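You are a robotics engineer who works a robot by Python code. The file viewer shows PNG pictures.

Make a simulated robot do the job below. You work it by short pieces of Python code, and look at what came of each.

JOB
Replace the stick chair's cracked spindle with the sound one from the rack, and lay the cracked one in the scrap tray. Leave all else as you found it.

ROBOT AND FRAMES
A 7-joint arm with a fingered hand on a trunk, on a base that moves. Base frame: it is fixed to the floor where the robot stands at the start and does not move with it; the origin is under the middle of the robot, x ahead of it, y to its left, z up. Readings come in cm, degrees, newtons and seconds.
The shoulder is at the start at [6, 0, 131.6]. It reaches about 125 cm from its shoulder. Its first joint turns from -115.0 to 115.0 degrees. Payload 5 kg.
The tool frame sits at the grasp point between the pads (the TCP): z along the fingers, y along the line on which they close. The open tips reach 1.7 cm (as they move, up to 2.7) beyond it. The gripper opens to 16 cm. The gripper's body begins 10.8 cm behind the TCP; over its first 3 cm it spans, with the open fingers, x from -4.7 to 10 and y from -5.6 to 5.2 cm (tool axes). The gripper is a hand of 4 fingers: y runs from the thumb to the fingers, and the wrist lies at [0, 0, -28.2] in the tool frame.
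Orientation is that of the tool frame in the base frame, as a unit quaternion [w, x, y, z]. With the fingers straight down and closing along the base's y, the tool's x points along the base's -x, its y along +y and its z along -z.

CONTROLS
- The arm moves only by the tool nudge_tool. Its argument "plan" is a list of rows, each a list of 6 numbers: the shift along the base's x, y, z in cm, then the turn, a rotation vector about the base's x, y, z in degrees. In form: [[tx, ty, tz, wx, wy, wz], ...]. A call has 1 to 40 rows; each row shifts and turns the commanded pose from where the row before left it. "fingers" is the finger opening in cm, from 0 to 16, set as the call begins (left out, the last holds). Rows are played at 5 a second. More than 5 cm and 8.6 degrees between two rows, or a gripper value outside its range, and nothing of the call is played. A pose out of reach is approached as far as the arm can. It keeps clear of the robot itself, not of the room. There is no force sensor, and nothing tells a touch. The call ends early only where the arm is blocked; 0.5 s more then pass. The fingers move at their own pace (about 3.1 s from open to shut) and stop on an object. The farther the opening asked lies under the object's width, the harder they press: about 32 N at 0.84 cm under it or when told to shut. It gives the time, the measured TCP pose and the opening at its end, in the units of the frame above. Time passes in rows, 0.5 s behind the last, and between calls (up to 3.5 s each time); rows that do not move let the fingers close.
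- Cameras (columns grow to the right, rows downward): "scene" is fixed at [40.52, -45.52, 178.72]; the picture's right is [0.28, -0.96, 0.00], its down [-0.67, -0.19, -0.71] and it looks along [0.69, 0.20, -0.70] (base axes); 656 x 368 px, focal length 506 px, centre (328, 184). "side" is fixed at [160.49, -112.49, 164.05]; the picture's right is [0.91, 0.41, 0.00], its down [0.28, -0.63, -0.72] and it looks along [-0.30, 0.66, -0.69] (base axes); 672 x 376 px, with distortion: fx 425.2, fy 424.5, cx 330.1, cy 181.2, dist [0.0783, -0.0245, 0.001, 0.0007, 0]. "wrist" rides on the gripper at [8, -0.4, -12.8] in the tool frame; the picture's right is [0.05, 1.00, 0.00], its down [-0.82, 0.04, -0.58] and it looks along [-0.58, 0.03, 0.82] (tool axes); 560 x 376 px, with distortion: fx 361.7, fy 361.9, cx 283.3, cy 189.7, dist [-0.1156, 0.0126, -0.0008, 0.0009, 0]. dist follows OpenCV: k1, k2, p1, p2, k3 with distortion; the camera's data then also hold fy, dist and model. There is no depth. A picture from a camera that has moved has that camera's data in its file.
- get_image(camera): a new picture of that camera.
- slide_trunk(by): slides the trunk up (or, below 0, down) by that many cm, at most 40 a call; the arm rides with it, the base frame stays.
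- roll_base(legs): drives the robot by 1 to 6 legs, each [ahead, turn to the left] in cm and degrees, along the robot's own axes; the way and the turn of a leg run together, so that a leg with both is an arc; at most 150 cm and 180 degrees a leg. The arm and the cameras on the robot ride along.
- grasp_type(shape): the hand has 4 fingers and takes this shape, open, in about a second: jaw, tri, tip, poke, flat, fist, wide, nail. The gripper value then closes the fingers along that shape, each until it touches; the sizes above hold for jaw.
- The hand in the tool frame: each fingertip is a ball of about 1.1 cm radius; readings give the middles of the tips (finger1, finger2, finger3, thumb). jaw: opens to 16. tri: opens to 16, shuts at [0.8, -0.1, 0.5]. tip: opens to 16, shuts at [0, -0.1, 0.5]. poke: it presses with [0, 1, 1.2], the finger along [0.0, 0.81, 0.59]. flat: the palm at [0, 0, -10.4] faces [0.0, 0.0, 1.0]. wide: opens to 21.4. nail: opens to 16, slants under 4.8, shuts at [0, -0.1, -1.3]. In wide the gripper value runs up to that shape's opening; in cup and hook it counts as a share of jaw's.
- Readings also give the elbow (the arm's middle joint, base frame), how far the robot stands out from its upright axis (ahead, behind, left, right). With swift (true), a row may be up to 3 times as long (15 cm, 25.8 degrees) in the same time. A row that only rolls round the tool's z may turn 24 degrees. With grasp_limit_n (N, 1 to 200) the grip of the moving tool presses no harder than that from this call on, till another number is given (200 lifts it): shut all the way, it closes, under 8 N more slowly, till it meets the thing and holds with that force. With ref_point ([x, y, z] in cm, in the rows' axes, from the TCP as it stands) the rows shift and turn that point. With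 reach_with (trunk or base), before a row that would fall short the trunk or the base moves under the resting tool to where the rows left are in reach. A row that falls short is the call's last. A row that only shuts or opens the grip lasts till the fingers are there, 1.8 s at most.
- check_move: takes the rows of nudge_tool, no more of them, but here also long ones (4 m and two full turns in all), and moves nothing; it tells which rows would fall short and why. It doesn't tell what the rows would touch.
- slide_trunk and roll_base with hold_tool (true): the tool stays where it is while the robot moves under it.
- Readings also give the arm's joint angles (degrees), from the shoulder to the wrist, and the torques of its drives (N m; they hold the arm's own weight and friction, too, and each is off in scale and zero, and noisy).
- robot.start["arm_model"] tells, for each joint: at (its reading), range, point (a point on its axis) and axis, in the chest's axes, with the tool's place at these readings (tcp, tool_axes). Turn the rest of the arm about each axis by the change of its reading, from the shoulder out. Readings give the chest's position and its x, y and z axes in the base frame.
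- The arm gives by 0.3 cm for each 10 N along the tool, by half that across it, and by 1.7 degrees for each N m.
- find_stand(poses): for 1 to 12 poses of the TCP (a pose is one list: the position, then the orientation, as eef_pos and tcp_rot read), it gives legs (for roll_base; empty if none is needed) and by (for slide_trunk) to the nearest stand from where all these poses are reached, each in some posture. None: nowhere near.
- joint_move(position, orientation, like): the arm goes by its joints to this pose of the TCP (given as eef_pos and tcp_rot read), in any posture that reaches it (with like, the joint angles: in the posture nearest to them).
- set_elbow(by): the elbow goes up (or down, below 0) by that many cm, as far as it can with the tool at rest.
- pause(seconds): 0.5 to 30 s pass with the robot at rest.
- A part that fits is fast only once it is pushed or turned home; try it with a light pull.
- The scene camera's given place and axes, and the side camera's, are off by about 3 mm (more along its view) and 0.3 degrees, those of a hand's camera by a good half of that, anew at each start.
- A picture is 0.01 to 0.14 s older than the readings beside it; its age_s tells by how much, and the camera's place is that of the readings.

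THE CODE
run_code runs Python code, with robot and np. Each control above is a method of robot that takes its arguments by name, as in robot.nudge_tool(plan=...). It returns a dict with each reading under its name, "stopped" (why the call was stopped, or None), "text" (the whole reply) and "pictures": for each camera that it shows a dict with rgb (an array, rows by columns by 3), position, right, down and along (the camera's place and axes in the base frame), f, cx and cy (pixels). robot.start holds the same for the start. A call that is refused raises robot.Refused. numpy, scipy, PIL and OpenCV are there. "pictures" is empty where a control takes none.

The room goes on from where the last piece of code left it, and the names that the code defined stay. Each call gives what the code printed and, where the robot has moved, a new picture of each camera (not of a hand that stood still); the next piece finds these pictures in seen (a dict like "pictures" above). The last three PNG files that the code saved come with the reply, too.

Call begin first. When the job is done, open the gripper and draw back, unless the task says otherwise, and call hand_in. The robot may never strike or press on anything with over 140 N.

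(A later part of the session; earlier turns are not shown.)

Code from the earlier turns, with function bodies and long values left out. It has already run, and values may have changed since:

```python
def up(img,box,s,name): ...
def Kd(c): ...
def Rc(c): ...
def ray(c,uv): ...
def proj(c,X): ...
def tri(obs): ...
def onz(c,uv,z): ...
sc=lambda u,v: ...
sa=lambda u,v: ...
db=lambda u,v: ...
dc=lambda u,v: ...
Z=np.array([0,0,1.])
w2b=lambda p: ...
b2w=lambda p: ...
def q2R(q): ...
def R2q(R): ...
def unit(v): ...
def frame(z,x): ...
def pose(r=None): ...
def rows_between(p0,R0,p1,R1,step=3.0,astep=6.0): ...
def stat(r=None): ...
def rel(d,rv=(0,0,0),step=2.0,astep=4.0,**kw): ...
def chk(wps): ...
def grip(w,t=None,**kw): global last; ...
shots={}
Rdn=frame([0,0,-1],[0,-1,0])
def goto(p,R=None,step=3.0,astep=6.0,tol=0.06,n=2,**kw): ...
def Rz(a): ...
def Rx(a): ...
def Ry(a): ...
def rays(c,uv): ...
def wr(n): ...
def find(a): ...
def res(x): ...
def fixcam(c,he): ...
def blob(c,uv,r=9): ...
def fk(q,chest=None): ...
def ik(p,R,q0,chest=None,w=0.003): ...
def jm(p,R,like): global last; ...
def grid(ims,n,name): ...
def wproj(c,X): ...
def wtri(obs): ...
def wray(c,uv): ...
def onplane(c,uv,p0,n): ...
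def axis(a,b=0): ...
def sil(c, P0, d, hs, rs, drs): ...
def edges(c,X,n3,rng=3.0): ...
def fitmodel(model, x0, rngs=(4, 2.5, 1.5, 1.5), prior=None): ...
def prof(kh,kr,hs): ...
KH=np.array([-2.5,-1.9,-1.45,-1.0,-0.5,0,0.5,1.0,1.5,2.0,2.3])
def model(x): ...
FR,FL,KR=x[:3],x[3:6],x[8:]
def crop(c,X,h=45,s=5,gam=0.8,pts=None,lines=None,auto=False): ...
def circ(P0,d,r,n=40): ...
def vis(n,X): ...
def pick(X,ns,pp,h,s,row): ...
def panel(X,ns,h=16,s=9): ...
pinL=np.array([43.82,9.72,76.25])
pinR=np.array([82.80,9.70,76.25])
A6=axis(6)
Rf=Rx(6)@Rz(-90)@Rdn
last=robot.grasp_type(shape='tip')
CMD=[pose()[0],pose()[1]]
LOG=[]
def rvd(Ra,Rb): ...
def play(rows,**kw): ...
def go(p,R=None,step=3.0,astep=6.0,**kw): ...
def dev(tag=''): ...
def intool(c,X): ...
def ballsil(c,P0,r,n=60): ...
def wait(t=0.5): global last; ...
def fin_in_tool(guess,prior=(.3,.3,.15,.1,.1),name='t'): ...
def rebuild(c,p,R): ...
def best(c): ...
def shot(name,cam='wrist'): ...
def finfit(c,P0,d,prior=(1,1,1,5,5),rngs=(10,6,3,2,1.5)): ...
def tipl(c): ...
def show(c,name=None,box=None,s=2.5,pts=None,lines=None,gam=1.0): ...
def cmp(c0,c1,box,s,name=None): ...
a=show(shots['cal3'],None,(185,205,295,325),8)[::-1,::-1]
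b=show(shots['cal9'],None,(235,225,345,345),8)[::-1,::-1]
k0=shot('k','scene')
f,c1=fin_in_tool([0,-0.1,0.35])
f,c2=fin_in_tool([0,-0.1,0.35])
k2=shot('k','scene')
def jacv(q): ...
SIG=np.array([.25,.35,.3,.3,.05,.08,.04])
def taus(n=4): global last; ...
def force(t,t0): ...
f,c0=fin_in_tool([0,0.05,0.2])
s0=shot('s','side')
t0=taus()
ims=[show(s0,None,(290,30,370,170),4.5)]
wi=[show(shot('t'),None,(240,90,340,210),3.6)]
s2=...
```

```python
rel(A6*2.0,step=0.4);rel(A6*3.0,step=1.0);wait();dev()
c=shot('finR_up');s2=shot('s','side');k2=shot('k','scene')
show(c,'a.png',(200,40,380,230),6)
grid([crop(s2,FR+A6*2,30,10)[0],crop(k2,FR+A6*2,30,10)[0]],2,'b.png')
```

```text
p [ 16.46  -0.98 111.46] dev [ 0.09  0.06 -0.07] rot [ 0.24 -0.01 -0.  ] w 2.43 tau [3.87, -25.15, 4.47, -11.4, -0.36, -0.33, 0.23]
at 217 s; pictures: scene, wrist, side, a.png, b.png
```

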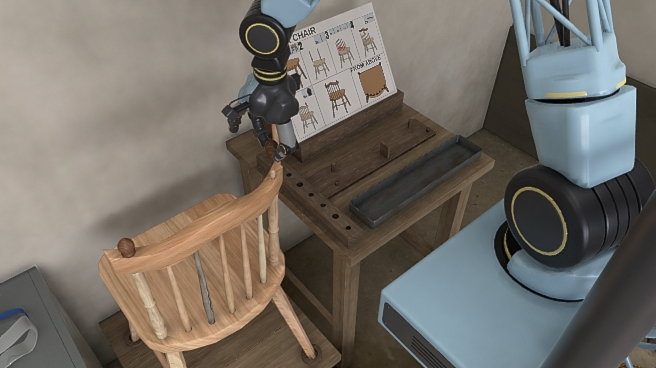

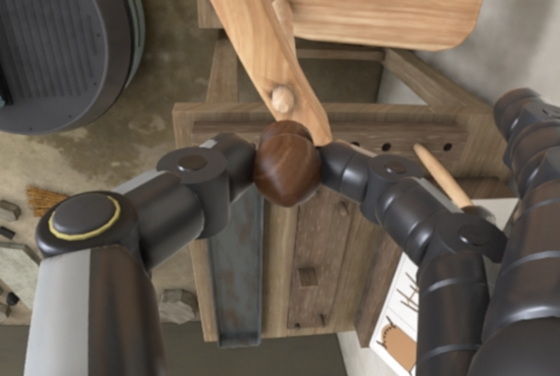

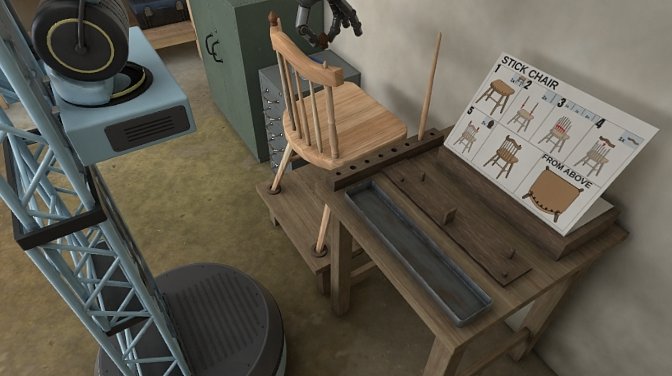

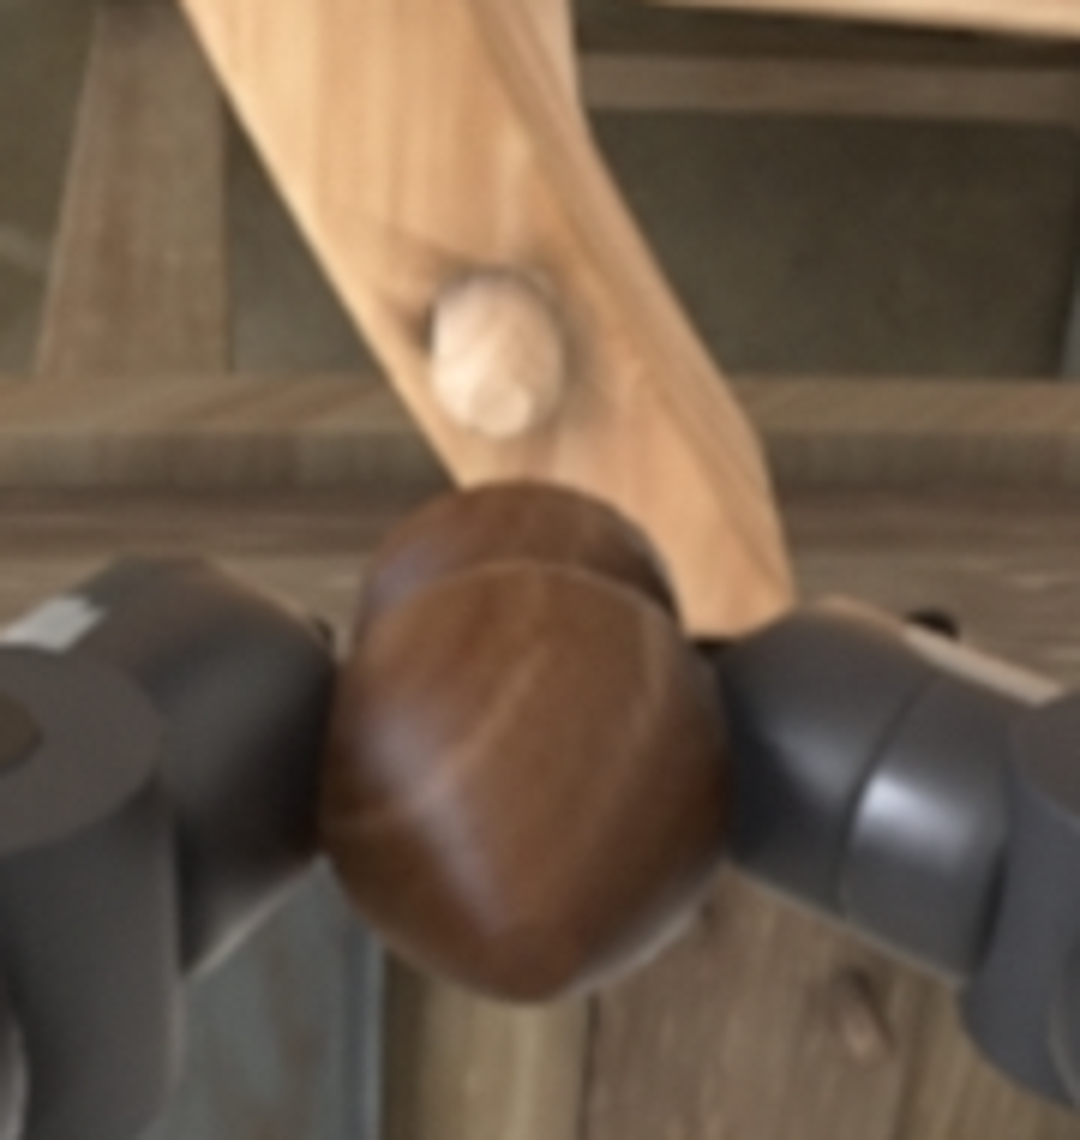

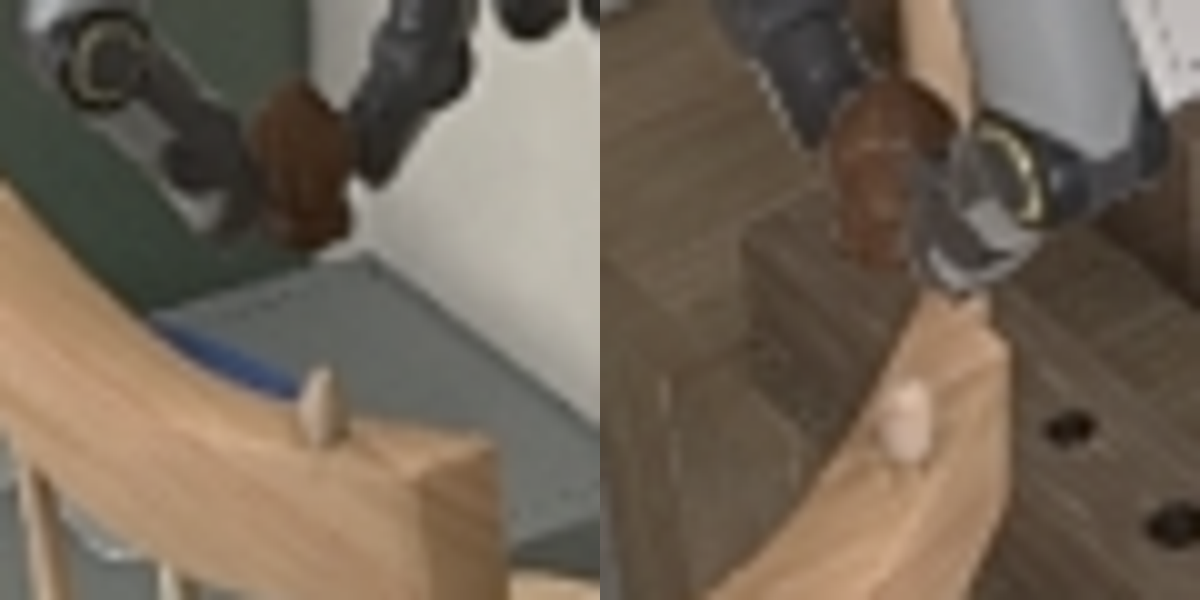

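```python
def rim(c,P0,d,h,r,half=65,n=25):
    o=b2w(c['position']);Cc=P0+d*h;w=o-Cc;e1=unit(w-d*(w@d));e2=np.cross(d,e1);t=np.radians(np.linspace(-half,half,n))
    e=np.outer(np.cos(t),e1)+np.outer(np.sin(t),e2);X=Cc+r*e;tang=np.cross(d,e);nn=np.cross(tang,o-X);nn/=np.linalg.norm(nn,axis=1)[:,None];nn*=np.sign(nn@-d)[:,None]
    return X,nn,np.ones(n,bool)
HS=np.r_[np.arange(-2.3,-1.85,0.1),np.arange(-0.9,2.25,0.05)]
ks2=['fR1','fR2','x','sR','finR_home','fL1','fL2','sL','mid2']
def model(x):
    r,dr=prof(KH,x[2:13],HS);out=[]
    for i,k in enumerate(ks2):
        P0=(FR if i<5 else FL)+x[13+3*i:16+3*i]
        out.append((shots[k],*sil(shots[k],P0,A6,HS,r,dr)));out.append((shots[k],*rim(shots[k],P0,A6,x[0],x[1])))
    return out
x0=np.r_[-2.45,1.25,KR,np.zeros(27)]
x,sd,md,n=fitmodel(model,x0,rngs=(5,3,2,1.5),prior=[.3,.2]+[.1]*11+[.05]*27);print(x[:13],sd[:13],md,n);print(x[13:].reshape(-1,3))
HB,RB,KR=x[0],x[1],x[2:13]
FR=FR+x[13:28].reshape(-1,3).mean(0);FL=FL+x[28:].reshape(-1,3).mean(0);print(FR,FL)
def fin_tool(c,g=(0,0.05,0.3,0,0),prior=(.15,.15,.3,5,5),held=True,rngs=(5,3,2,1.5)):
    p,R=c['pose'];r,dr=prof(KH,KR,HS)
    def m(x):
        P0=p+R@x[:3];d=R@unit([np.tan(np.radians(x[3])),np.tan(np.radians(x[4])),-1])
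        X,n3,ok=sil(c,P0,d,HS,r,dr)
        if held:
            uv=wproj(c,X);ok&=~((uv[:,1]>138)&(uv[:,1]<186))
        return [(c,X,n3,ok),(c,*rim(c,P0,d,HB,RB))]
    x,sd,md,n=fitmodel(m,np.array(g,float),rngs=rngs,prior=prior)
    d=unit([np.tan(np.radians(x[3])),np.tan(np.radians(x[4])),-1]);bot=x[:3]+d*HB
    c['sil']=np.vstack([X[ok] for _,X,_,ok in m(x)]);print('  finial in tool',x,'sd',sd,'bottom',bot,'fit',round(md,2),n);return x,bot,d
fin_tool(shots['finR_home'],(0,0.05,0.45,0,0),held=False)
x,bot,d=fin_tool(c)
grid([show(k,None,(230,100,340,220),7,pts=k['sil']) for k in (shots['finR_home'],c)],2,'a.png')
```

```text
[-2.25  1.28  1.25  1.29  0.95  1.19  1.44  1.46  1.41  1.14  0.79  0.36 -0.24] [0.01 0.01 0.01 0.01 0.1  0.01 0.01 0.   0.   0.01 0.01 0.01 0.04] 0.133605588636111 1191
[[ 0.03  0.06  0.03]
 [-0.01  0.08  0.07]
 [-0.3  -0.07 -0.22]
 [-0.3  -0.01 -0.03]
 [-0.09 -0.    0.12]
 [ 0.04 -0.04  0.16]
 [ 0.01 -0.02 -0.07]
 [ 0.   -0.09  0.01]
 [ 0.02  0.04 -0.03]]
[ 16.26  -0.35 105.14] [-16.7   -0.36 105.23]
  finial in tool [ 0.04  0.04  0.31 -0.01 -0.07] sd [0.02 0.   0.03 0.42 0.21] bottom [0.04 0.04 2.56] fit 0.2 97
  finial in tool [ 0.07  0.04 -0.09  1.86 -1.  ] sd [0.04 0.01 0.06 0.43 0.22] bottom [-0.    0.08  2.16] fit 0.15 67
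at 217 s; pictures: a.png
```

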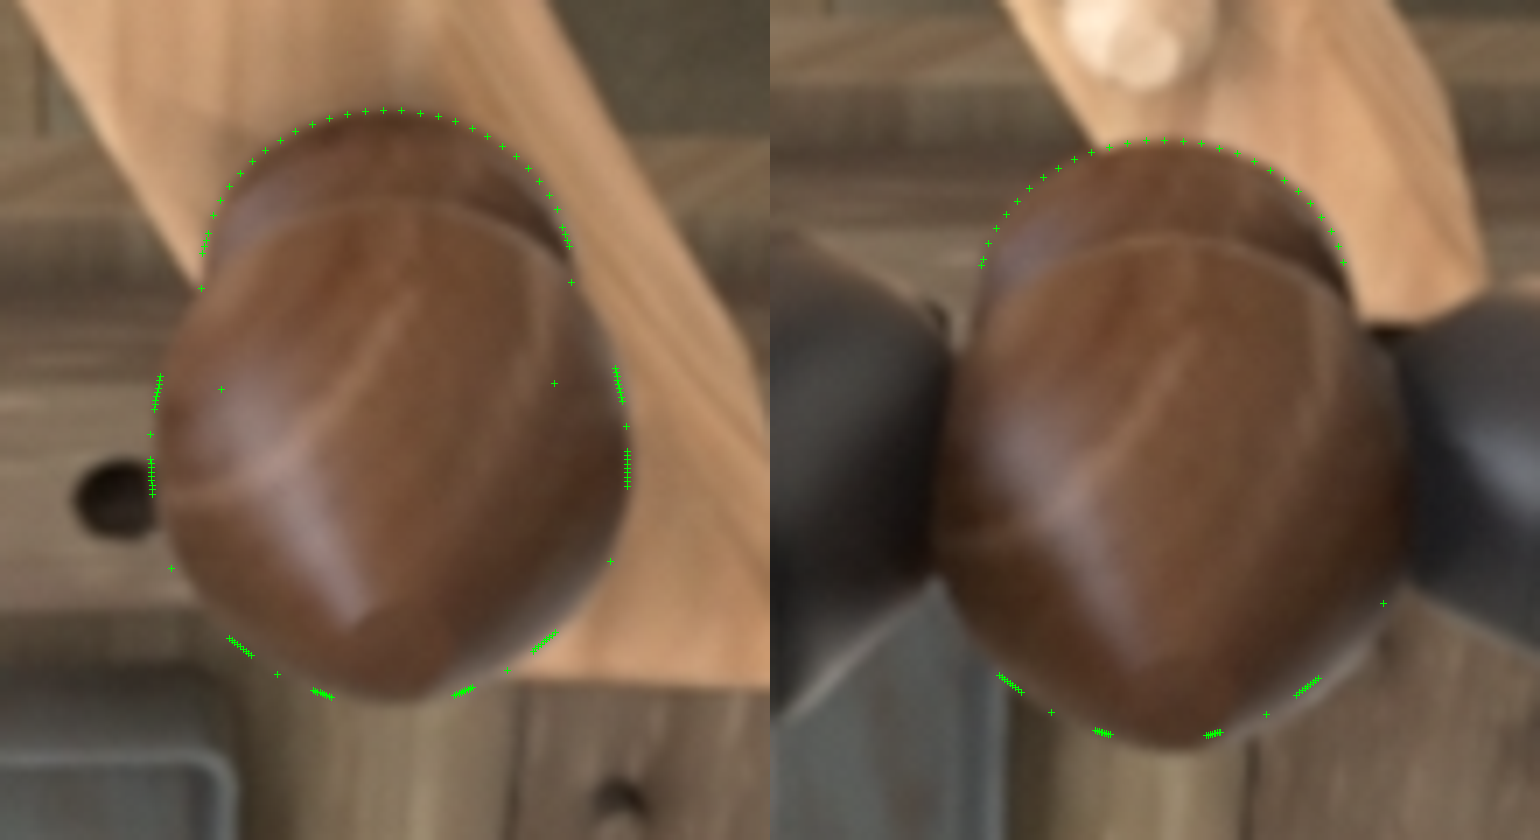

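```python
botR=np.array([0.0,0.07,2.25])
chk([([30,-3,114],Rz(-70)@Rdn),([62,2,104],Rz(-15)@Rdn),([82.8,9.7,88],Rdn),([82.8,9.7,77.4],Rdn)])
go([30,-3,114],Rz(-70)@Rdn);go([62,2,104],Rz(-15)@Rdn);go([82.8,9.7,88],Rdn);dev();stat()
def over(X,bot,R,h,d=Z): return np.array(X)+d*h-R@bot
ims=[]
for h in [5,3.5,2.5]:
    go(over(pinR,botR,Rdn,h),Rdn,step=1.5);wait();dev();c=shot('pinR%g'%h);print(c['pose'][0]-CMD[0])
    ims.append(show(c,None,(240,60,340,220),6,lines=[circ(pinR,Z,0.52),circ(pinR-[0,0,1.05],Z,0.52)],gam=0.7))
fin_tool(c);grid(ims,3,'a.png')
```

```text
every row is in reach
fingertips at the last pose, as now bent (base frame): [[164.5, -38.1, 77.0], [172.2, -39.7, 76.9], [167.8, -33.1, 77.1], [176.0, -42.3, 77.2]]
 p [82.64  9.74 88.01] dev [-0.16  0.04  0.01] rot [0.32 0.35 0.05] w 2.47 tau [3.91, -45.9, 12.54, -9.55, -0.34, 0.12, 0.29]
t 224.5 p [82.64  9.74 88.01] x [0.001, -1.0, -0.006] z [-0.006, 0.006, -1.0] w 2.47 stop None
   q [60.0, 76.8, 41.6, 63.6, -50.2, 56.6, -105.0] tau [3.91, -45.9, 12.54, -9.55, -0.34, 0.12, 0.29] elb [ 69.27 -28.3  139.34] chest z 130.89
 p [82.83  9.74 83.46] dev [-0.04  0.04 -0.04] rot [ 0.06  0.36 -0.21] w 2.47 tau [3.91, -46.44, 12.41, -9.46, -0.34, 0.06, 0.24]
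[-0.1   0.02  0.05]
 p [82.78  9.66 82.05] dev [-0.09 -0.04  0.05] rot [ 0.06  0.36 -0.21] w 2.47 tau [3.47, -46.34, 11.98, -9.65, -0.28, 0.16, 0.27]
[-0.1  -0.02  0.05]
 p [82.85  9.79 81.02] dev [-0.02  0.09  0.02] rot [ 0.26  0.25 -0.05] w 2.47 tau [3.35, -46.41, 11.91, -9.34, -0.28, 0.13, 0.26]
[-0.09  0.11  0.07]
  finial in tool [-0.18  0.15  0.27  0.13  1.55] sd [0.04 0.01 0.06 0.54 0.28] bottom [-0.18  0.09  2.52] fit 0.11 69
at 229 s; pictures: scene, wrist, side, a.png
```

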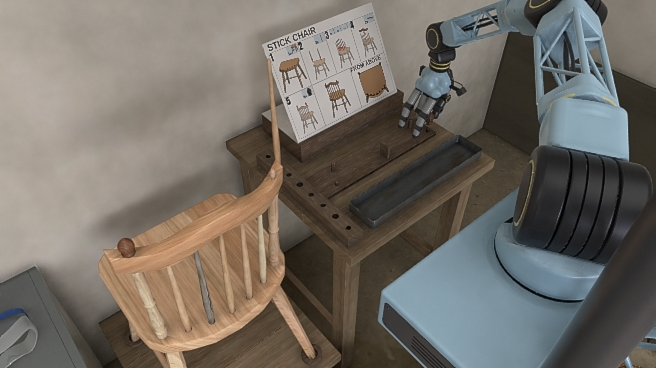

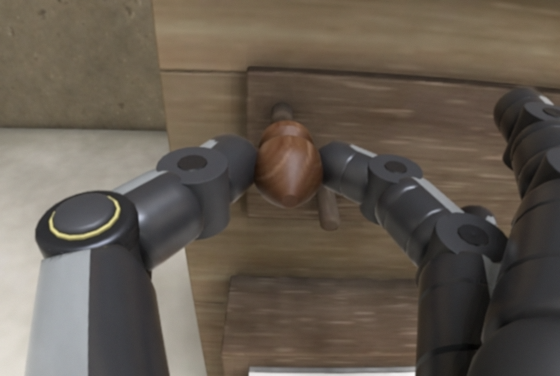

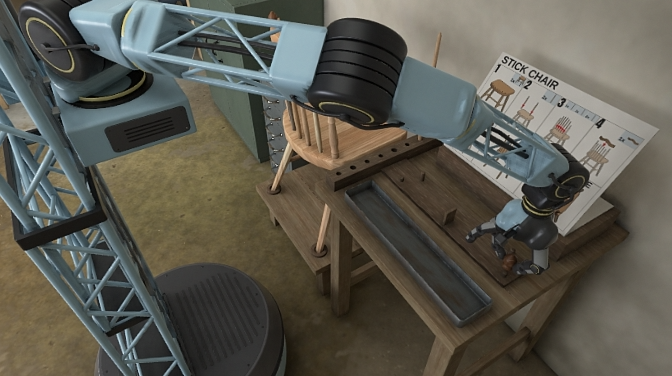

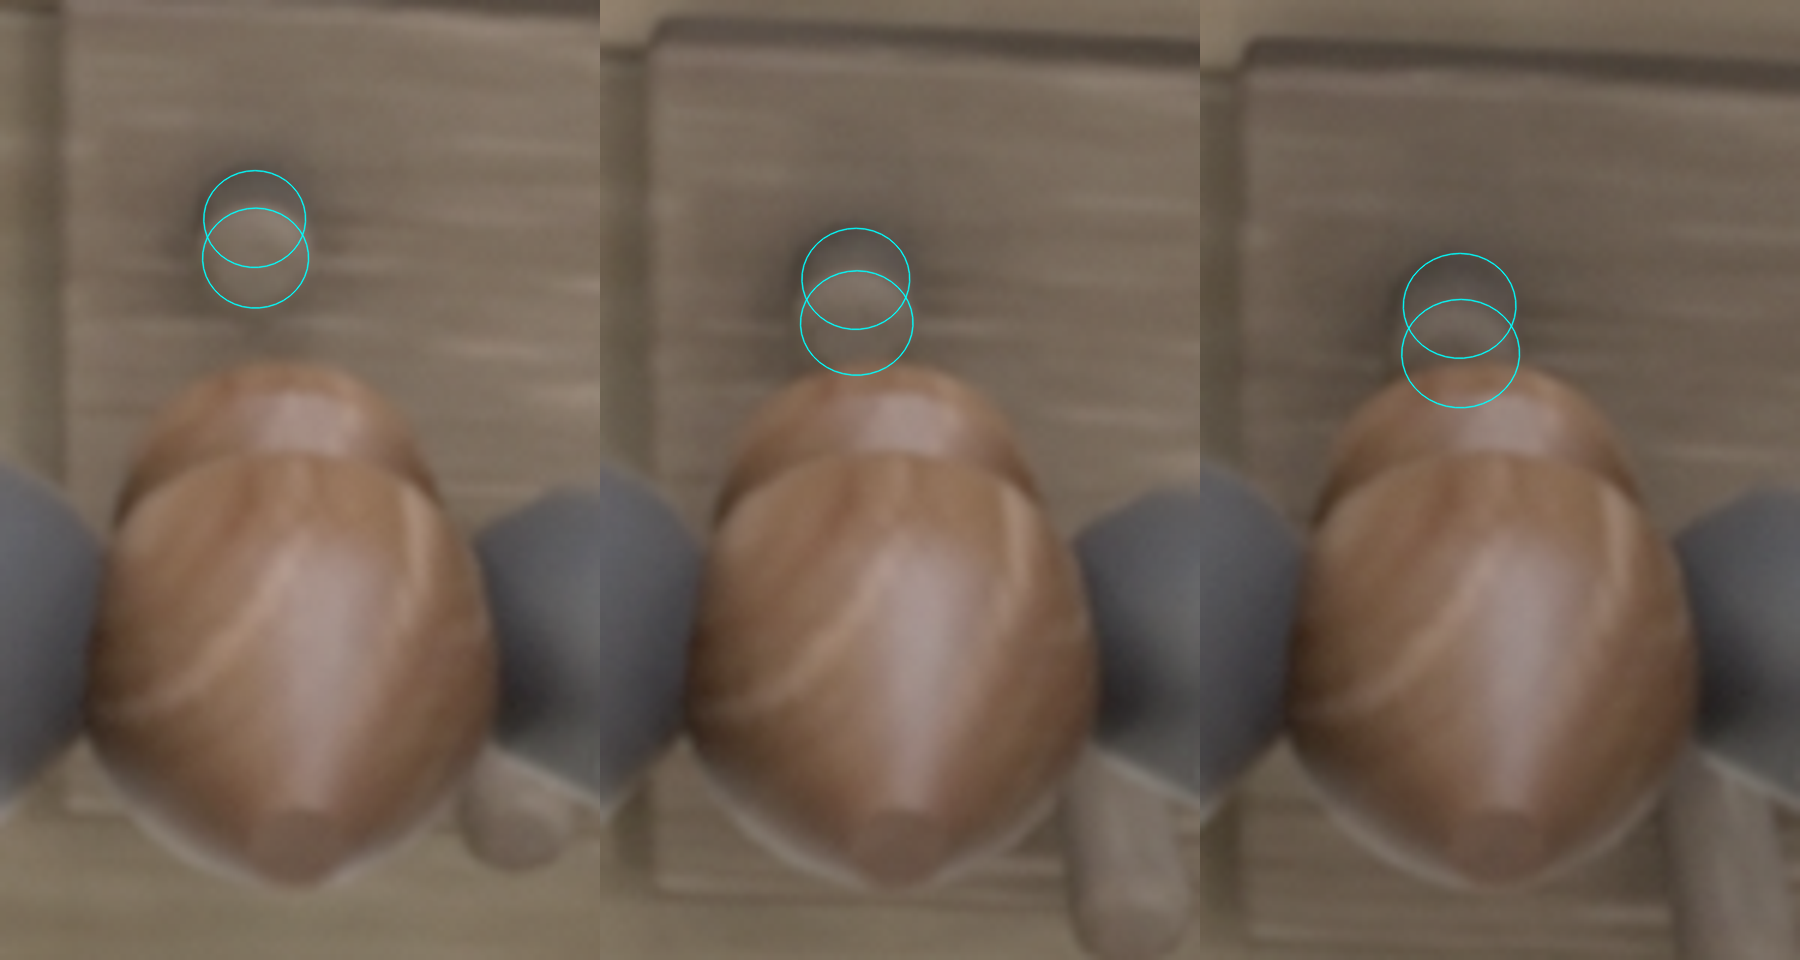

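```python
def taus(n=2):
    global last
    t=[]
    for i in range(n): last=robot.pause(seconds=0.5);t.append(last['joint torques'])
    return np.mean(t,0)
def descend(d,steps,fmax,t0=None,n=2,cb=None):
    d=unit(d);t0=taus(4) if t0 is None else t0;tot=0
    for s_ in steps:
        rel(d*s_,step=0.15);tot+=s_;t=taus(n);F_=force(t,t0)
        print(' %.2f'%tot,'F',F_,'dev',pose()[0]-CMD[0],'w',last['width'])
        if cb: cb()
        if F_@d>fmax: break
    return tot,t0
rel([0.09,-0.04,-1.9],step=0.5)
tot,t0=descend(-Z,[0.3,0.3,0.25,0.25,0.25,0.2,0.2,0.15,0.15],3.0)
c=shot('t');s2=shot('s','side');fin_tool(c);print('bottom z',(c['pose'][0]+c['pose'][1]@botR))
grid([show(c,None,(230,100,350,220),5,gam=0.7),crop(s2,pinR+[0,0,1],25,12,gam=0.6,lines=[circ(pinR-[0,0,1.05],Z,1.28)])[0]],2,'a.png')
```

```text
0.30 F [-0.08 -0.17  0.13] dev [-0.08 -0.04 -0.04] w 2.47
 0.60 F [-0.33  0.86 -0.39] dev [-0.07  0.07  0.05] w 2.47
 0.85 F [-0.03 -0.11 -0.09] dev [-0.19 -0.01  0.08] w 2.47
 1.10 F [-0.03 -0.01 -0.  ] dev [-0.11  0.06  0.04] w 2.47
 1.35 F [-0.92  2.3  -0.94] dev [-0.12  0.08  0.03] w 2.47
 1.55 F [-0.16  1.8  -1.1 ] dev [-0.14  0.09  0.07] w 2.44
 1.75 F [-0.06  0.5  -2.31] dev [-0.11  0.03  0.09] w 2.45
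 1.90 F [-0.76 -1.   -4.31] dev [-0.12 -0.    0.22] w 2.45
  finial in tool [-0.17  0.15  0.18 -0.23  1.32] sd [0.06 0.01 0.08 0.97 0.39] bottom [-0.16  0.09  2.43] fit 0.14 63
bottom z [82.73  9.68 75.18]
at 245 s; pictures: scene, wrist, side, a.png
```

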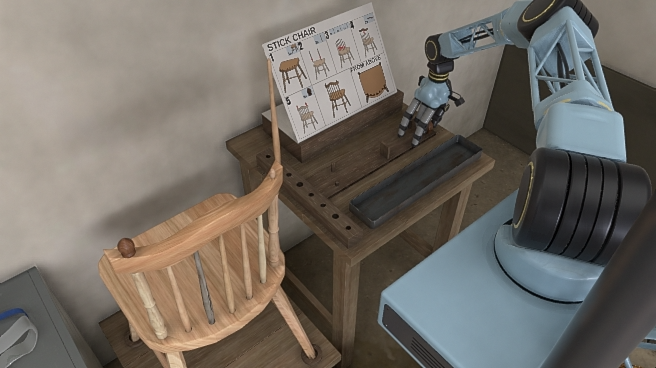

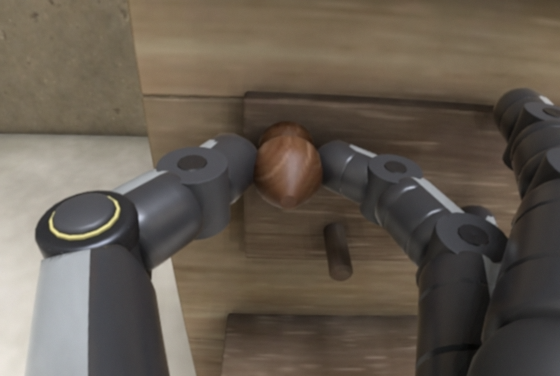

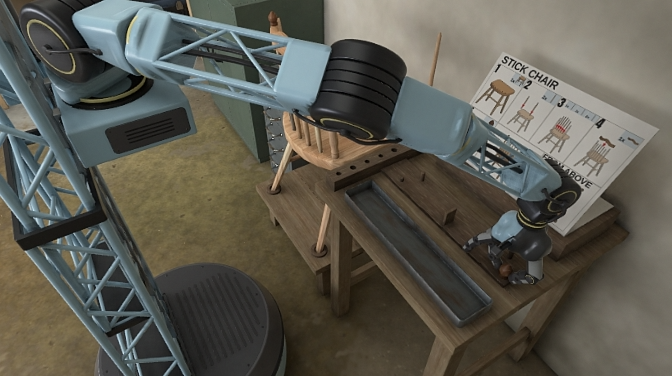

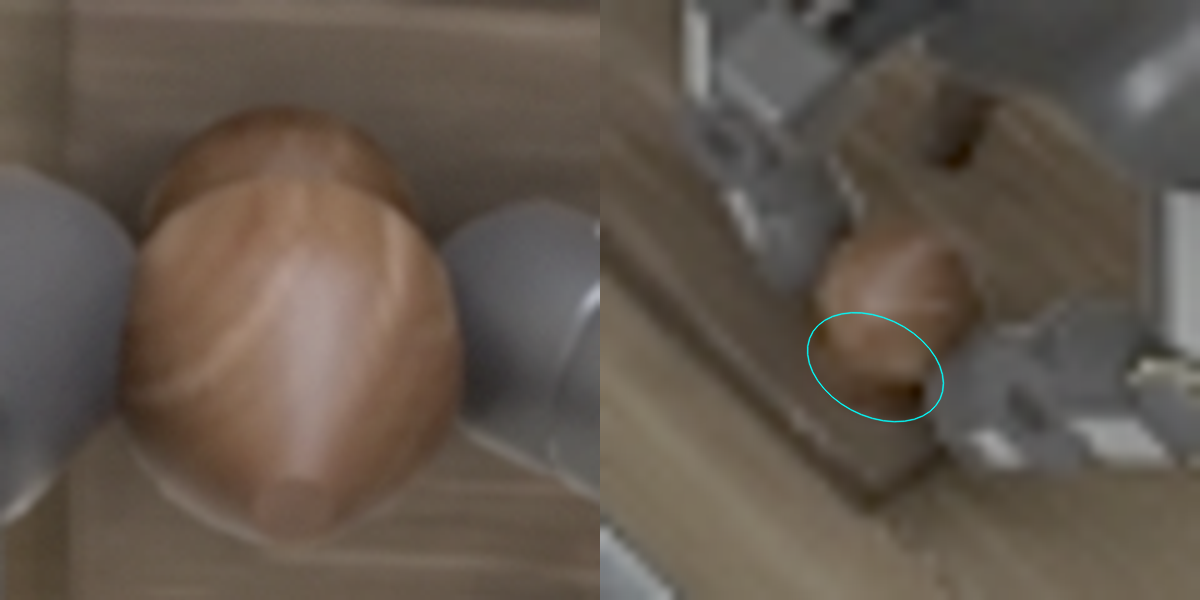

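```python
rel([0,0,0.1]);grip(5,1.2);c=shot('finR_pin');x,b_,d=fin_tool(c,(0,0.05,0.1,0,0),held=False);print(c['pose'][0]+c['pose'][1]@x[:3])
cmdPinR=(CMD[0].copy(),CMD[1].copy())
rel([0,0,4],step=1);wait();c2=shot('finR_pin2');grid([show(k,None,(220,60,360,220),5,gam=0.7) for k in (c,c2)],2,'a.png')
go([78,6,92]);go([55,0,110],Rz(-30)@Rdn);go([25,-3,118],Rz(-75)@Rdn);go([0,-3,118],Rf);go(FL+A6*8,Rf);dev();stat()
grip(6,0.5)
f,c=fin_in_tool([0,0,8])
```

```text
finial in tool [ 0.03  0.02 -0.12  2.05  1.02] sd [0.02 0.   0.02 0.33 0.33] bottom [-0.05 -0.02  2.13] fit 0.19 102
[82.71  9.67 77.5 ]
 p [-16.79  -1.01 113.26] dev [-0.08  0.19  0.07] rot [ 0.27 -0.11 -0.15] w 5.09 tau [3.68, -33.37, 7.15, -13.08, -0.56, -0.11, 0.31]
t 262.0 p [-16.79  -1.01 113.26] x [-1.0, 0.003, -0.002] z [0.002, 0.109, -0.994] w 5.09 stop None
   q [-17.1, 38.7, 33.8, 99.1, -34.3, 48.0, 67.3] tau [3.68, -33.37, 7.15, -13.08, -0.56, -0.11, 0.31] elb [ 15.89 -23.26 167.41] chest z 130.94
  in tool [-0.08 -0.09  8.01] world [-16.62  -0.26 105.16   6.24  -0.02] fit 0.11 55
at 264 s; pictures: scene, wrist, side, a.png
```

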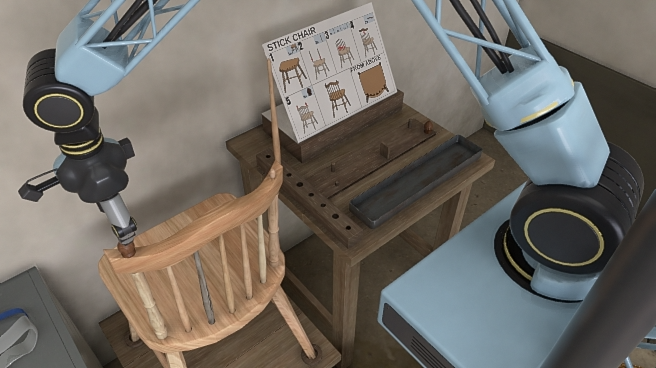

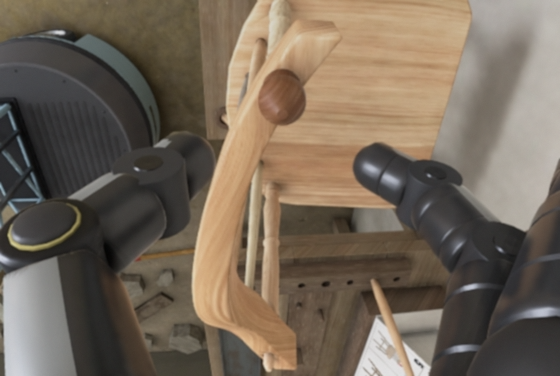

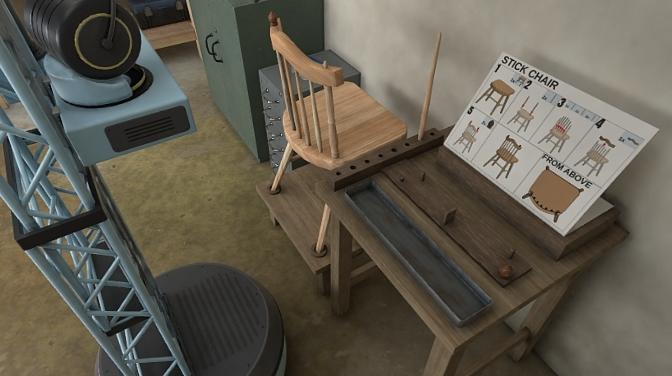

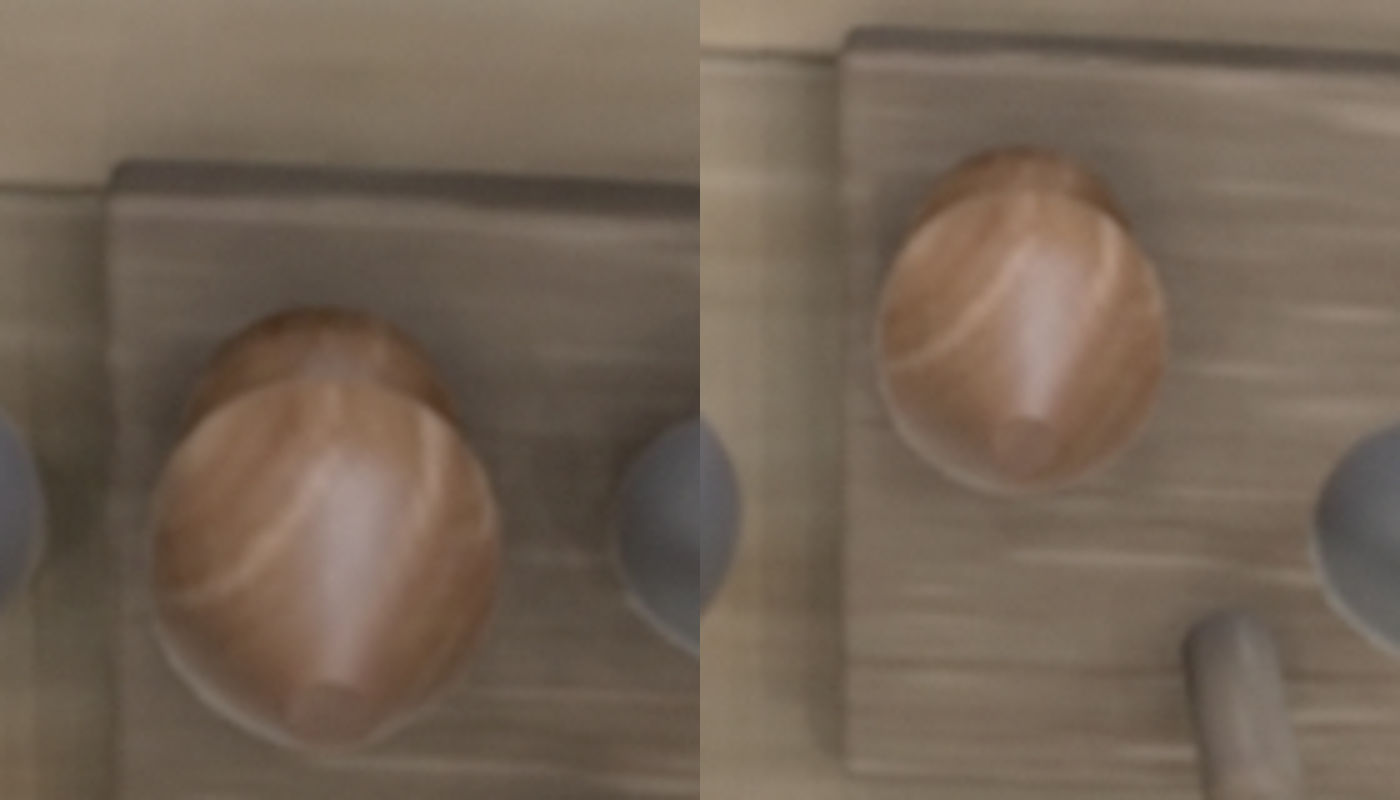

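```python
def centre_on(target,start,steps,tol=0.06):
    g=np.array(start,float)
    for zt in steps:
        wait();c=shot('t');x,_,_=fin_tool(c,(*g,0,0),prior=(.3,.3,.25,.5,.5),held=False,rngs=(9,5,3,2,1.5))
        t=np.array([target[0],target[1],zt]);rel(CMD[1]@(x[:3]-t),step=0.8);g=t
    wait();c=shot('t');x,_,_=fin_tool(c,(*g,0,0),prior=(.3,.3,.25,.5,.5),held=False,rngs=(9,5,3,2,1.5));return x,c
x,c=centre_on([0,0.06],[-0.08,-0.09,8],[4,1.5,0.25,0.25]);dev();shots['finL_home']=c;cmdFL=(CMD[0].copy(),CMD[1].copy())
print(c['pose'][0]+c['pose'][1]@x[:3])
assert abs(x[0])<0.12 and abs(x[1]-0.06)<0.12
t0=taus(4);s0=shot('s0','side');k0=shot('k0','scene')
grip(0,1.5,grasp_limit_n=25);dev('closed')
ims=[show(s0,None,(255,0,355,130),3.6)]
for i in range(4):
    rel(A6*0.3,step=0.15);t=taus(3);F_=force(t,t0);print(0.3*(i+1),'F',F_,'dev',LOG[-1],last['width'])
    s2=shot('s','side');ims.append(show(s2,None,(255,0,355,130),3.6))
    if F_@A6>14: break
k2=shot('k','scene')
grid(ims,5,'a.png');cmp(k0,k2,(90,150,330,368),2.6,'c.png');cmp(s0,s2,(255,0,415,280),3.5,'b.png');
```

```text
finial in tool [-0.09 -0.09  8.    0.53 -0.16] sd [0.03 0.   0.06 0.62 0.23] bottom [-0.11 -0.09 10.26] fit 0.15 80
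  finial in tool [-0.11  0.11  3.92 -0.7   0.2 ] sd [0.02 0.   0.04 0.37 0.19] bottom [-0.09  0.11  6.17] fit 0.13 97
  finial in tool [0.08 0.01 1.55 0.39 0.18] sd [0.02 0.   0.02 0.32 0.19] bottom [0.07 0.01 3.8 ] fit 0.12 98
  finial in tool [0.07 0.12 0.22 0.68 0.15] sd [0.01 0.   0.02 0.23 0.16] bottom [0.05 0.11 2.47] fit 0.13 117
  finial in tool [-0.04  0.03  0.27  0.87  0.15] sd [0.01 0.   0.02 0.22 0.15] bottom [-0.08  0.02  2.52] fit 0.09 117
 p [-16.71  -0.36 105.72] dev [-0.04  0.12  0.2 ] rot [ 0.24 -0.01 -0.  ] w 6.05 tau [3.49, -36.14, 7.67, -11.58, -0.51, -0.14, 0.31]
[-16.66  -0.29 105.37]
closed p [-16.68  -0.26 105.56] dev [-0.02  0.22  0.04] rot [ 0.24 -0.01 -0.  ] w 2.67 tau [3.02, -36.64, 8.18, -12.19, -0.46, -0.03, 0.31]
0.3 F [-0.04 -1.16  6.85] dev [ 0.04  0.22 -0.22  0.24 -0.01 -0.  ] 2.63
0.6 F [ 0.09 -0.26  0.22] dev [-0.05  0.09  0.08  0.24 -0.01 -0.  ] 2.63
0.8999999999999999 F [-0.08 -0.12 -0.26] dev [-0.09  0.22  0.12  0.24 -0.01 -0.  ] 2.63
1.2 F [ 0.02  0.11 -0.39] dev [ 0.04  0.16  0.04  0.24 -0.01 -0.  ] 2.63
at 286 s; pictures: scene, wrist, side, a.png, c.png, b.png
```

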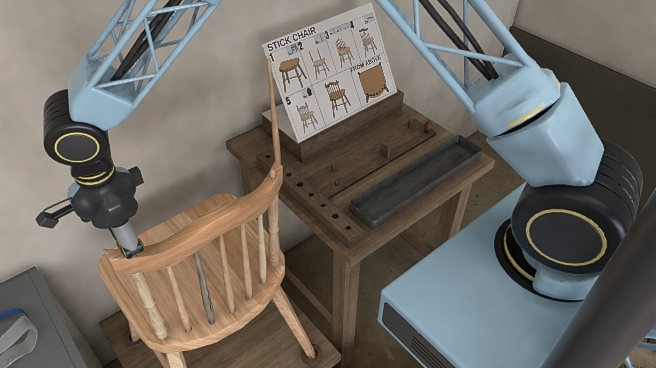

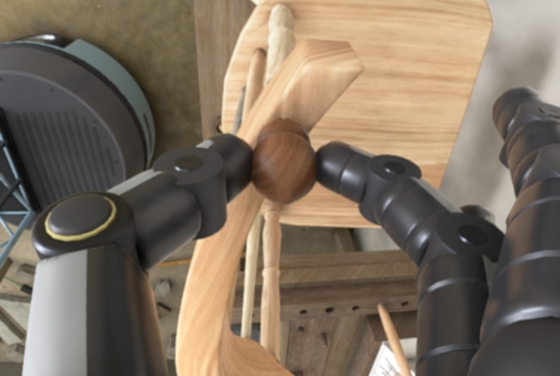

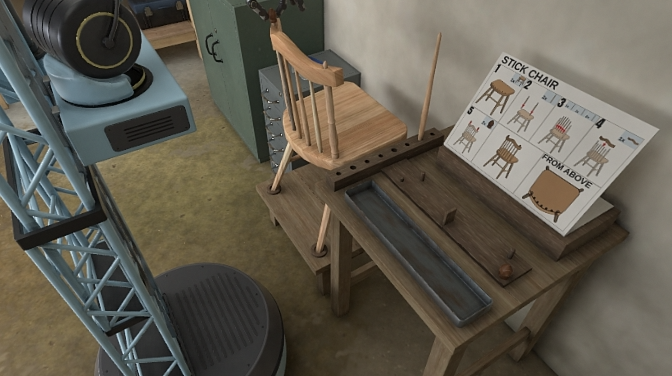

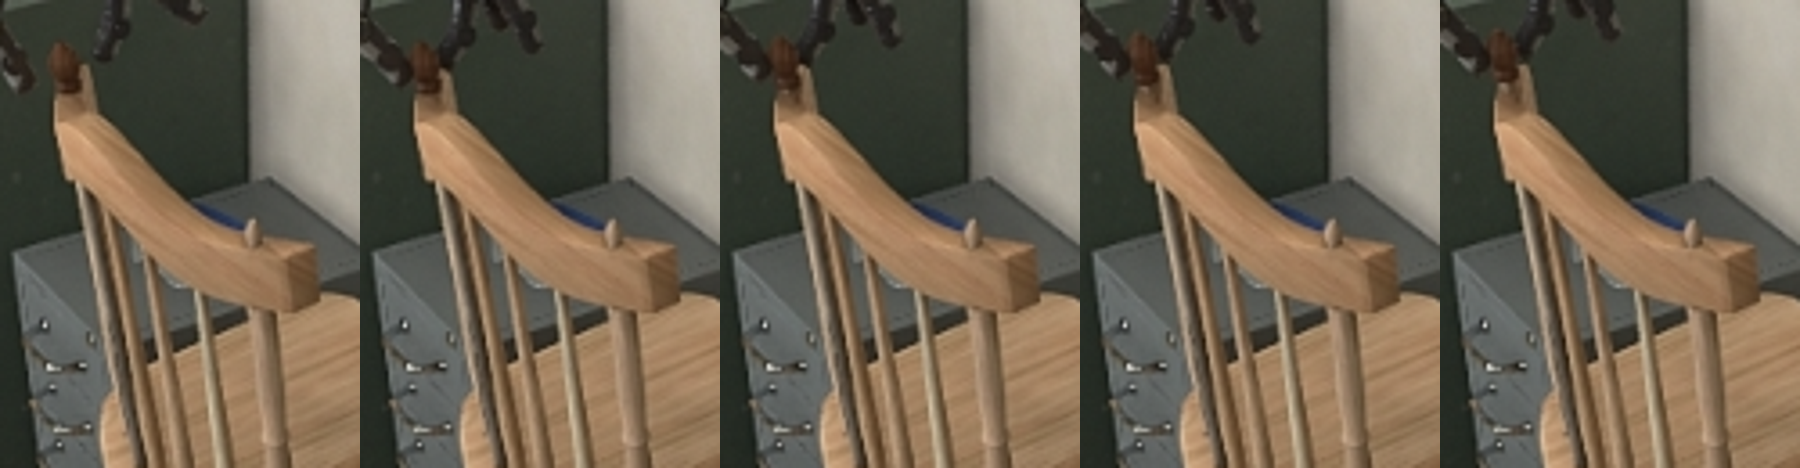

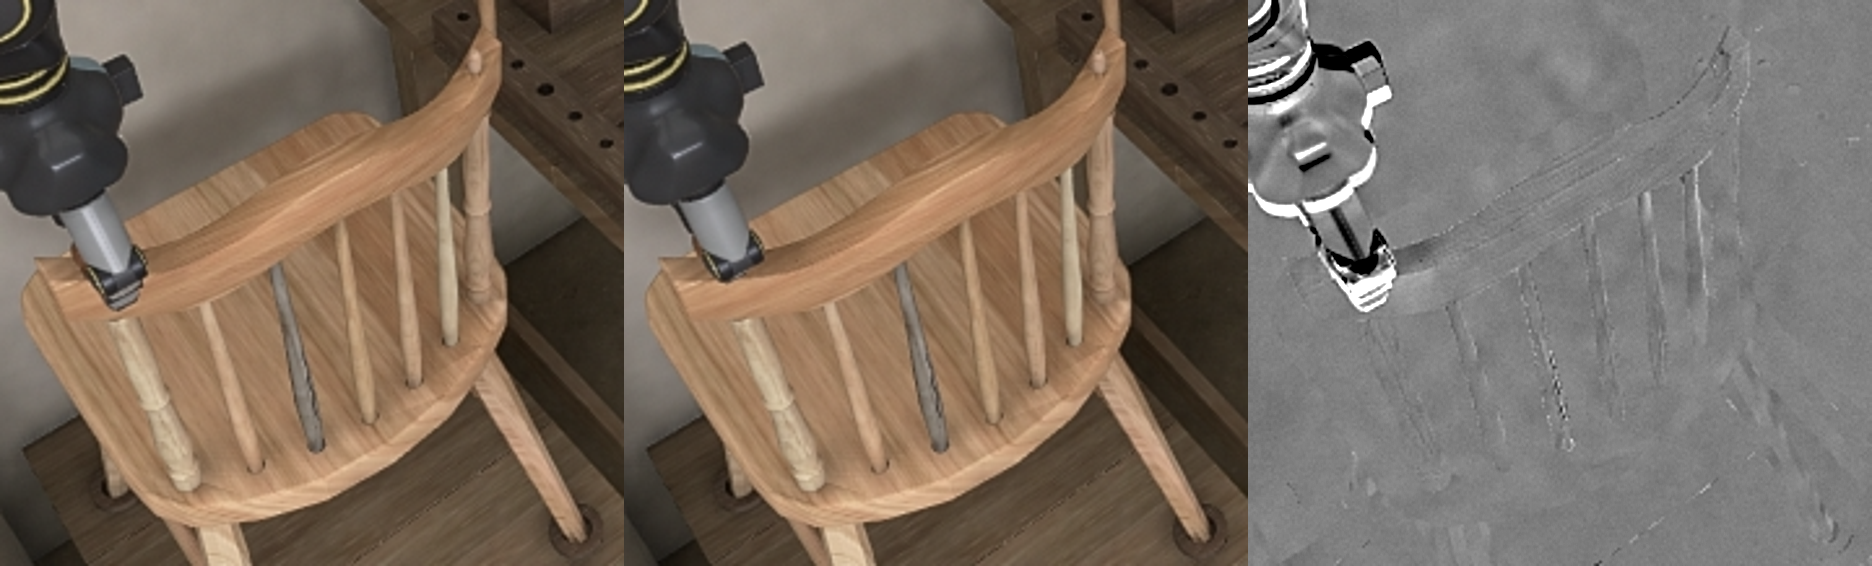

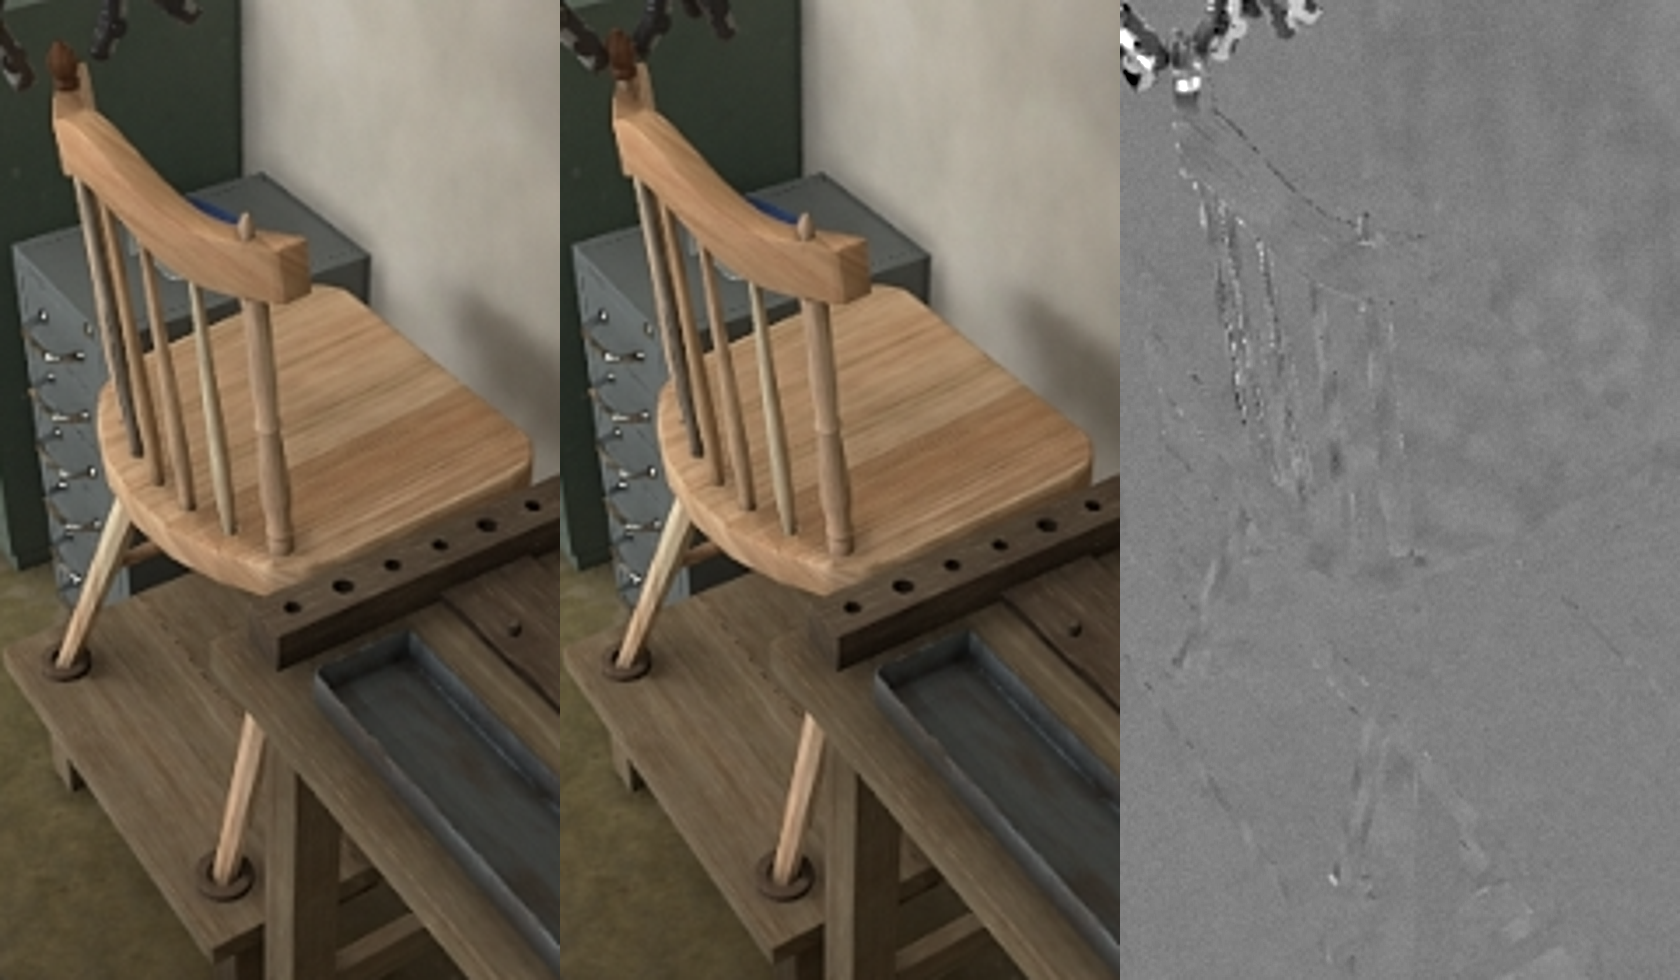

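```python
rel(A6*2.0,step=0.4);rel(A6*5.0,step=1.5);wait();c=shot('finL_up');x,bot,d=fin_tool(c)
R180=Rz(180)@Rdn
wps=[([0,-2,118],Rz(-95)@Rdn),([32,-3,114],Rz(-135)@Rdn),([46,2,100],Rz(-178)@Rdn),([43.8,9.7,88],R180)]
chk(wps+[([43.8,9.7,77.4],R180)])
q,e=ik(np.array([43.8,9.7,77.4]),R180,np.array([15,70,0,100,0,15,80.]));print(q,e)
```

```text
finial in tool [ 0.02 -0.05  0.1   1.83 -0.15] sd [0.03 0.01 0.05 0.32 0.18] bottom [-0.05 -0.04  2.35] fit 0.12 68
every row is in reach
fingertips at the last pose, as now bent (base frame): [[151.3, -22.0, 76.8], [143.5, -20.4, 76.7], [148.0, -27.0, 76.8], [139.7, -17.8, 77.1]]
[13.62 65.74  0.16 94.72 -0.38 19.55 76.69] 0.00028010201413464735
at 289 s; pictures: scene, wrist, side
```

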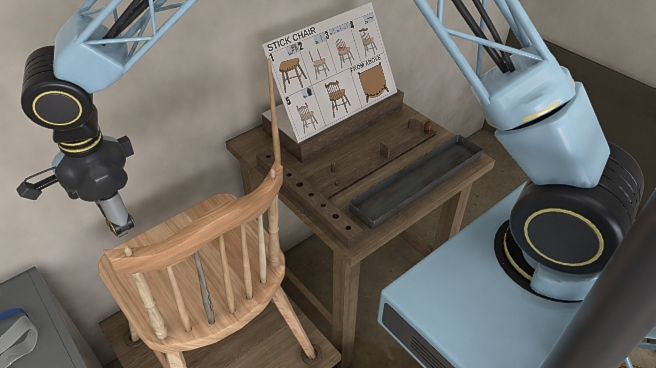

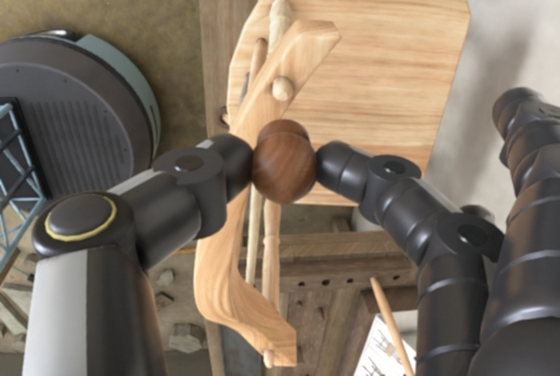

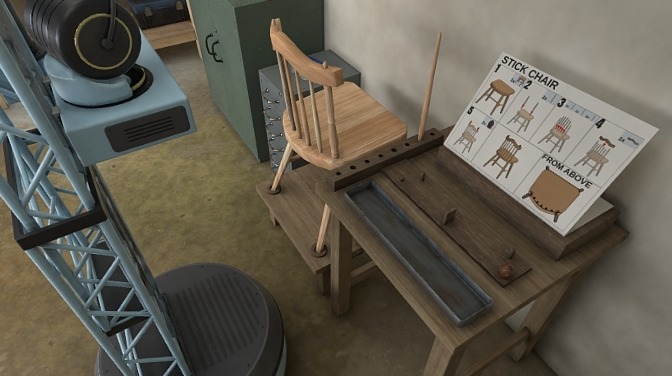

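```python
botL=np.array([-0.06,-0.04,2.4])
for p,R in wps: go(p,R)
dev();stat();ims=[];offs=[]
for h in [5,3.5,2.5]:
    go(over(pinL,botL,R180,h),R180,step=1.5);wait();dev();c=shot('pinL%g'%h);offs.append(c['pose'][0]-CMD[0]);print(offs[-1])
    ims.append(show(c,None,(240,60,340,220),6,lines=[circ(pinL,Z,0.52),circ(pinL-[0,0,1.05],Z,0.52)],gam=0.7))
fin_tool(c);grid(ims,3,'a.png')
```

```text
p [43.87  9.85 88.04] dev [0.07 0.15 0.04] rot [-0.11 -0.46 -0.21] w 2.61 tau [2.83, -39.81, 1.14, -8.95, -0.44, -0.01, 0.32]
t 297.6 p [43.87  9.85 88.04] x [0.004, 1.0, -0.002] z [0.008, -0.002, -1.0] w 2.61 stop None
   q [17.8, 55.3, 6.0, 99.7, -12.4, 25.7, 86.9] tau [2.83, -39.81, 1.14, -8.95, -0.44, -0.01, 0.32] elb [ 41.15 -13.68 156.11] chest z 131.04
 p [43.95  9.92 83.7 ] dev [0.09 0.14 0.05] rot [ 0.04 -0.41 -0.21] w 2.61 tau [3.28, -40.48, 1.49, -8.33, -0.32, 0.04, 0.27]
[-0.01  0.17  0.09]
 p [43.96  9.99 82.4 ] dev [0.1  0.21 0.25] rot [ 0.04 -0.41 -0.21] w 2.61 tau [3.77, -40.55, 1.68, -8.57, -0.38, 0.09, 0.25]
[0.03 0.21 0.22]
 p [43.78  9.97 81.26] dev [-0.08  0.19  0.11] rot [ 0.04 -0.41 -0.21] w 2.61 tau [3.53, -40.31, 1.77, -8.7, -0.32, 0.09, 0.27]
[-0.06  0.12  0.12]
  finial in tool [ 0.04 -0.01  0.02  1.18  0.17] sd [0.05 0.01 0.08 0.62 0.29] bottom [-0.01 -0.02  2.28] fit 0.11 57
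at 302 s; pictures: scene, wrist, side, a.png
```

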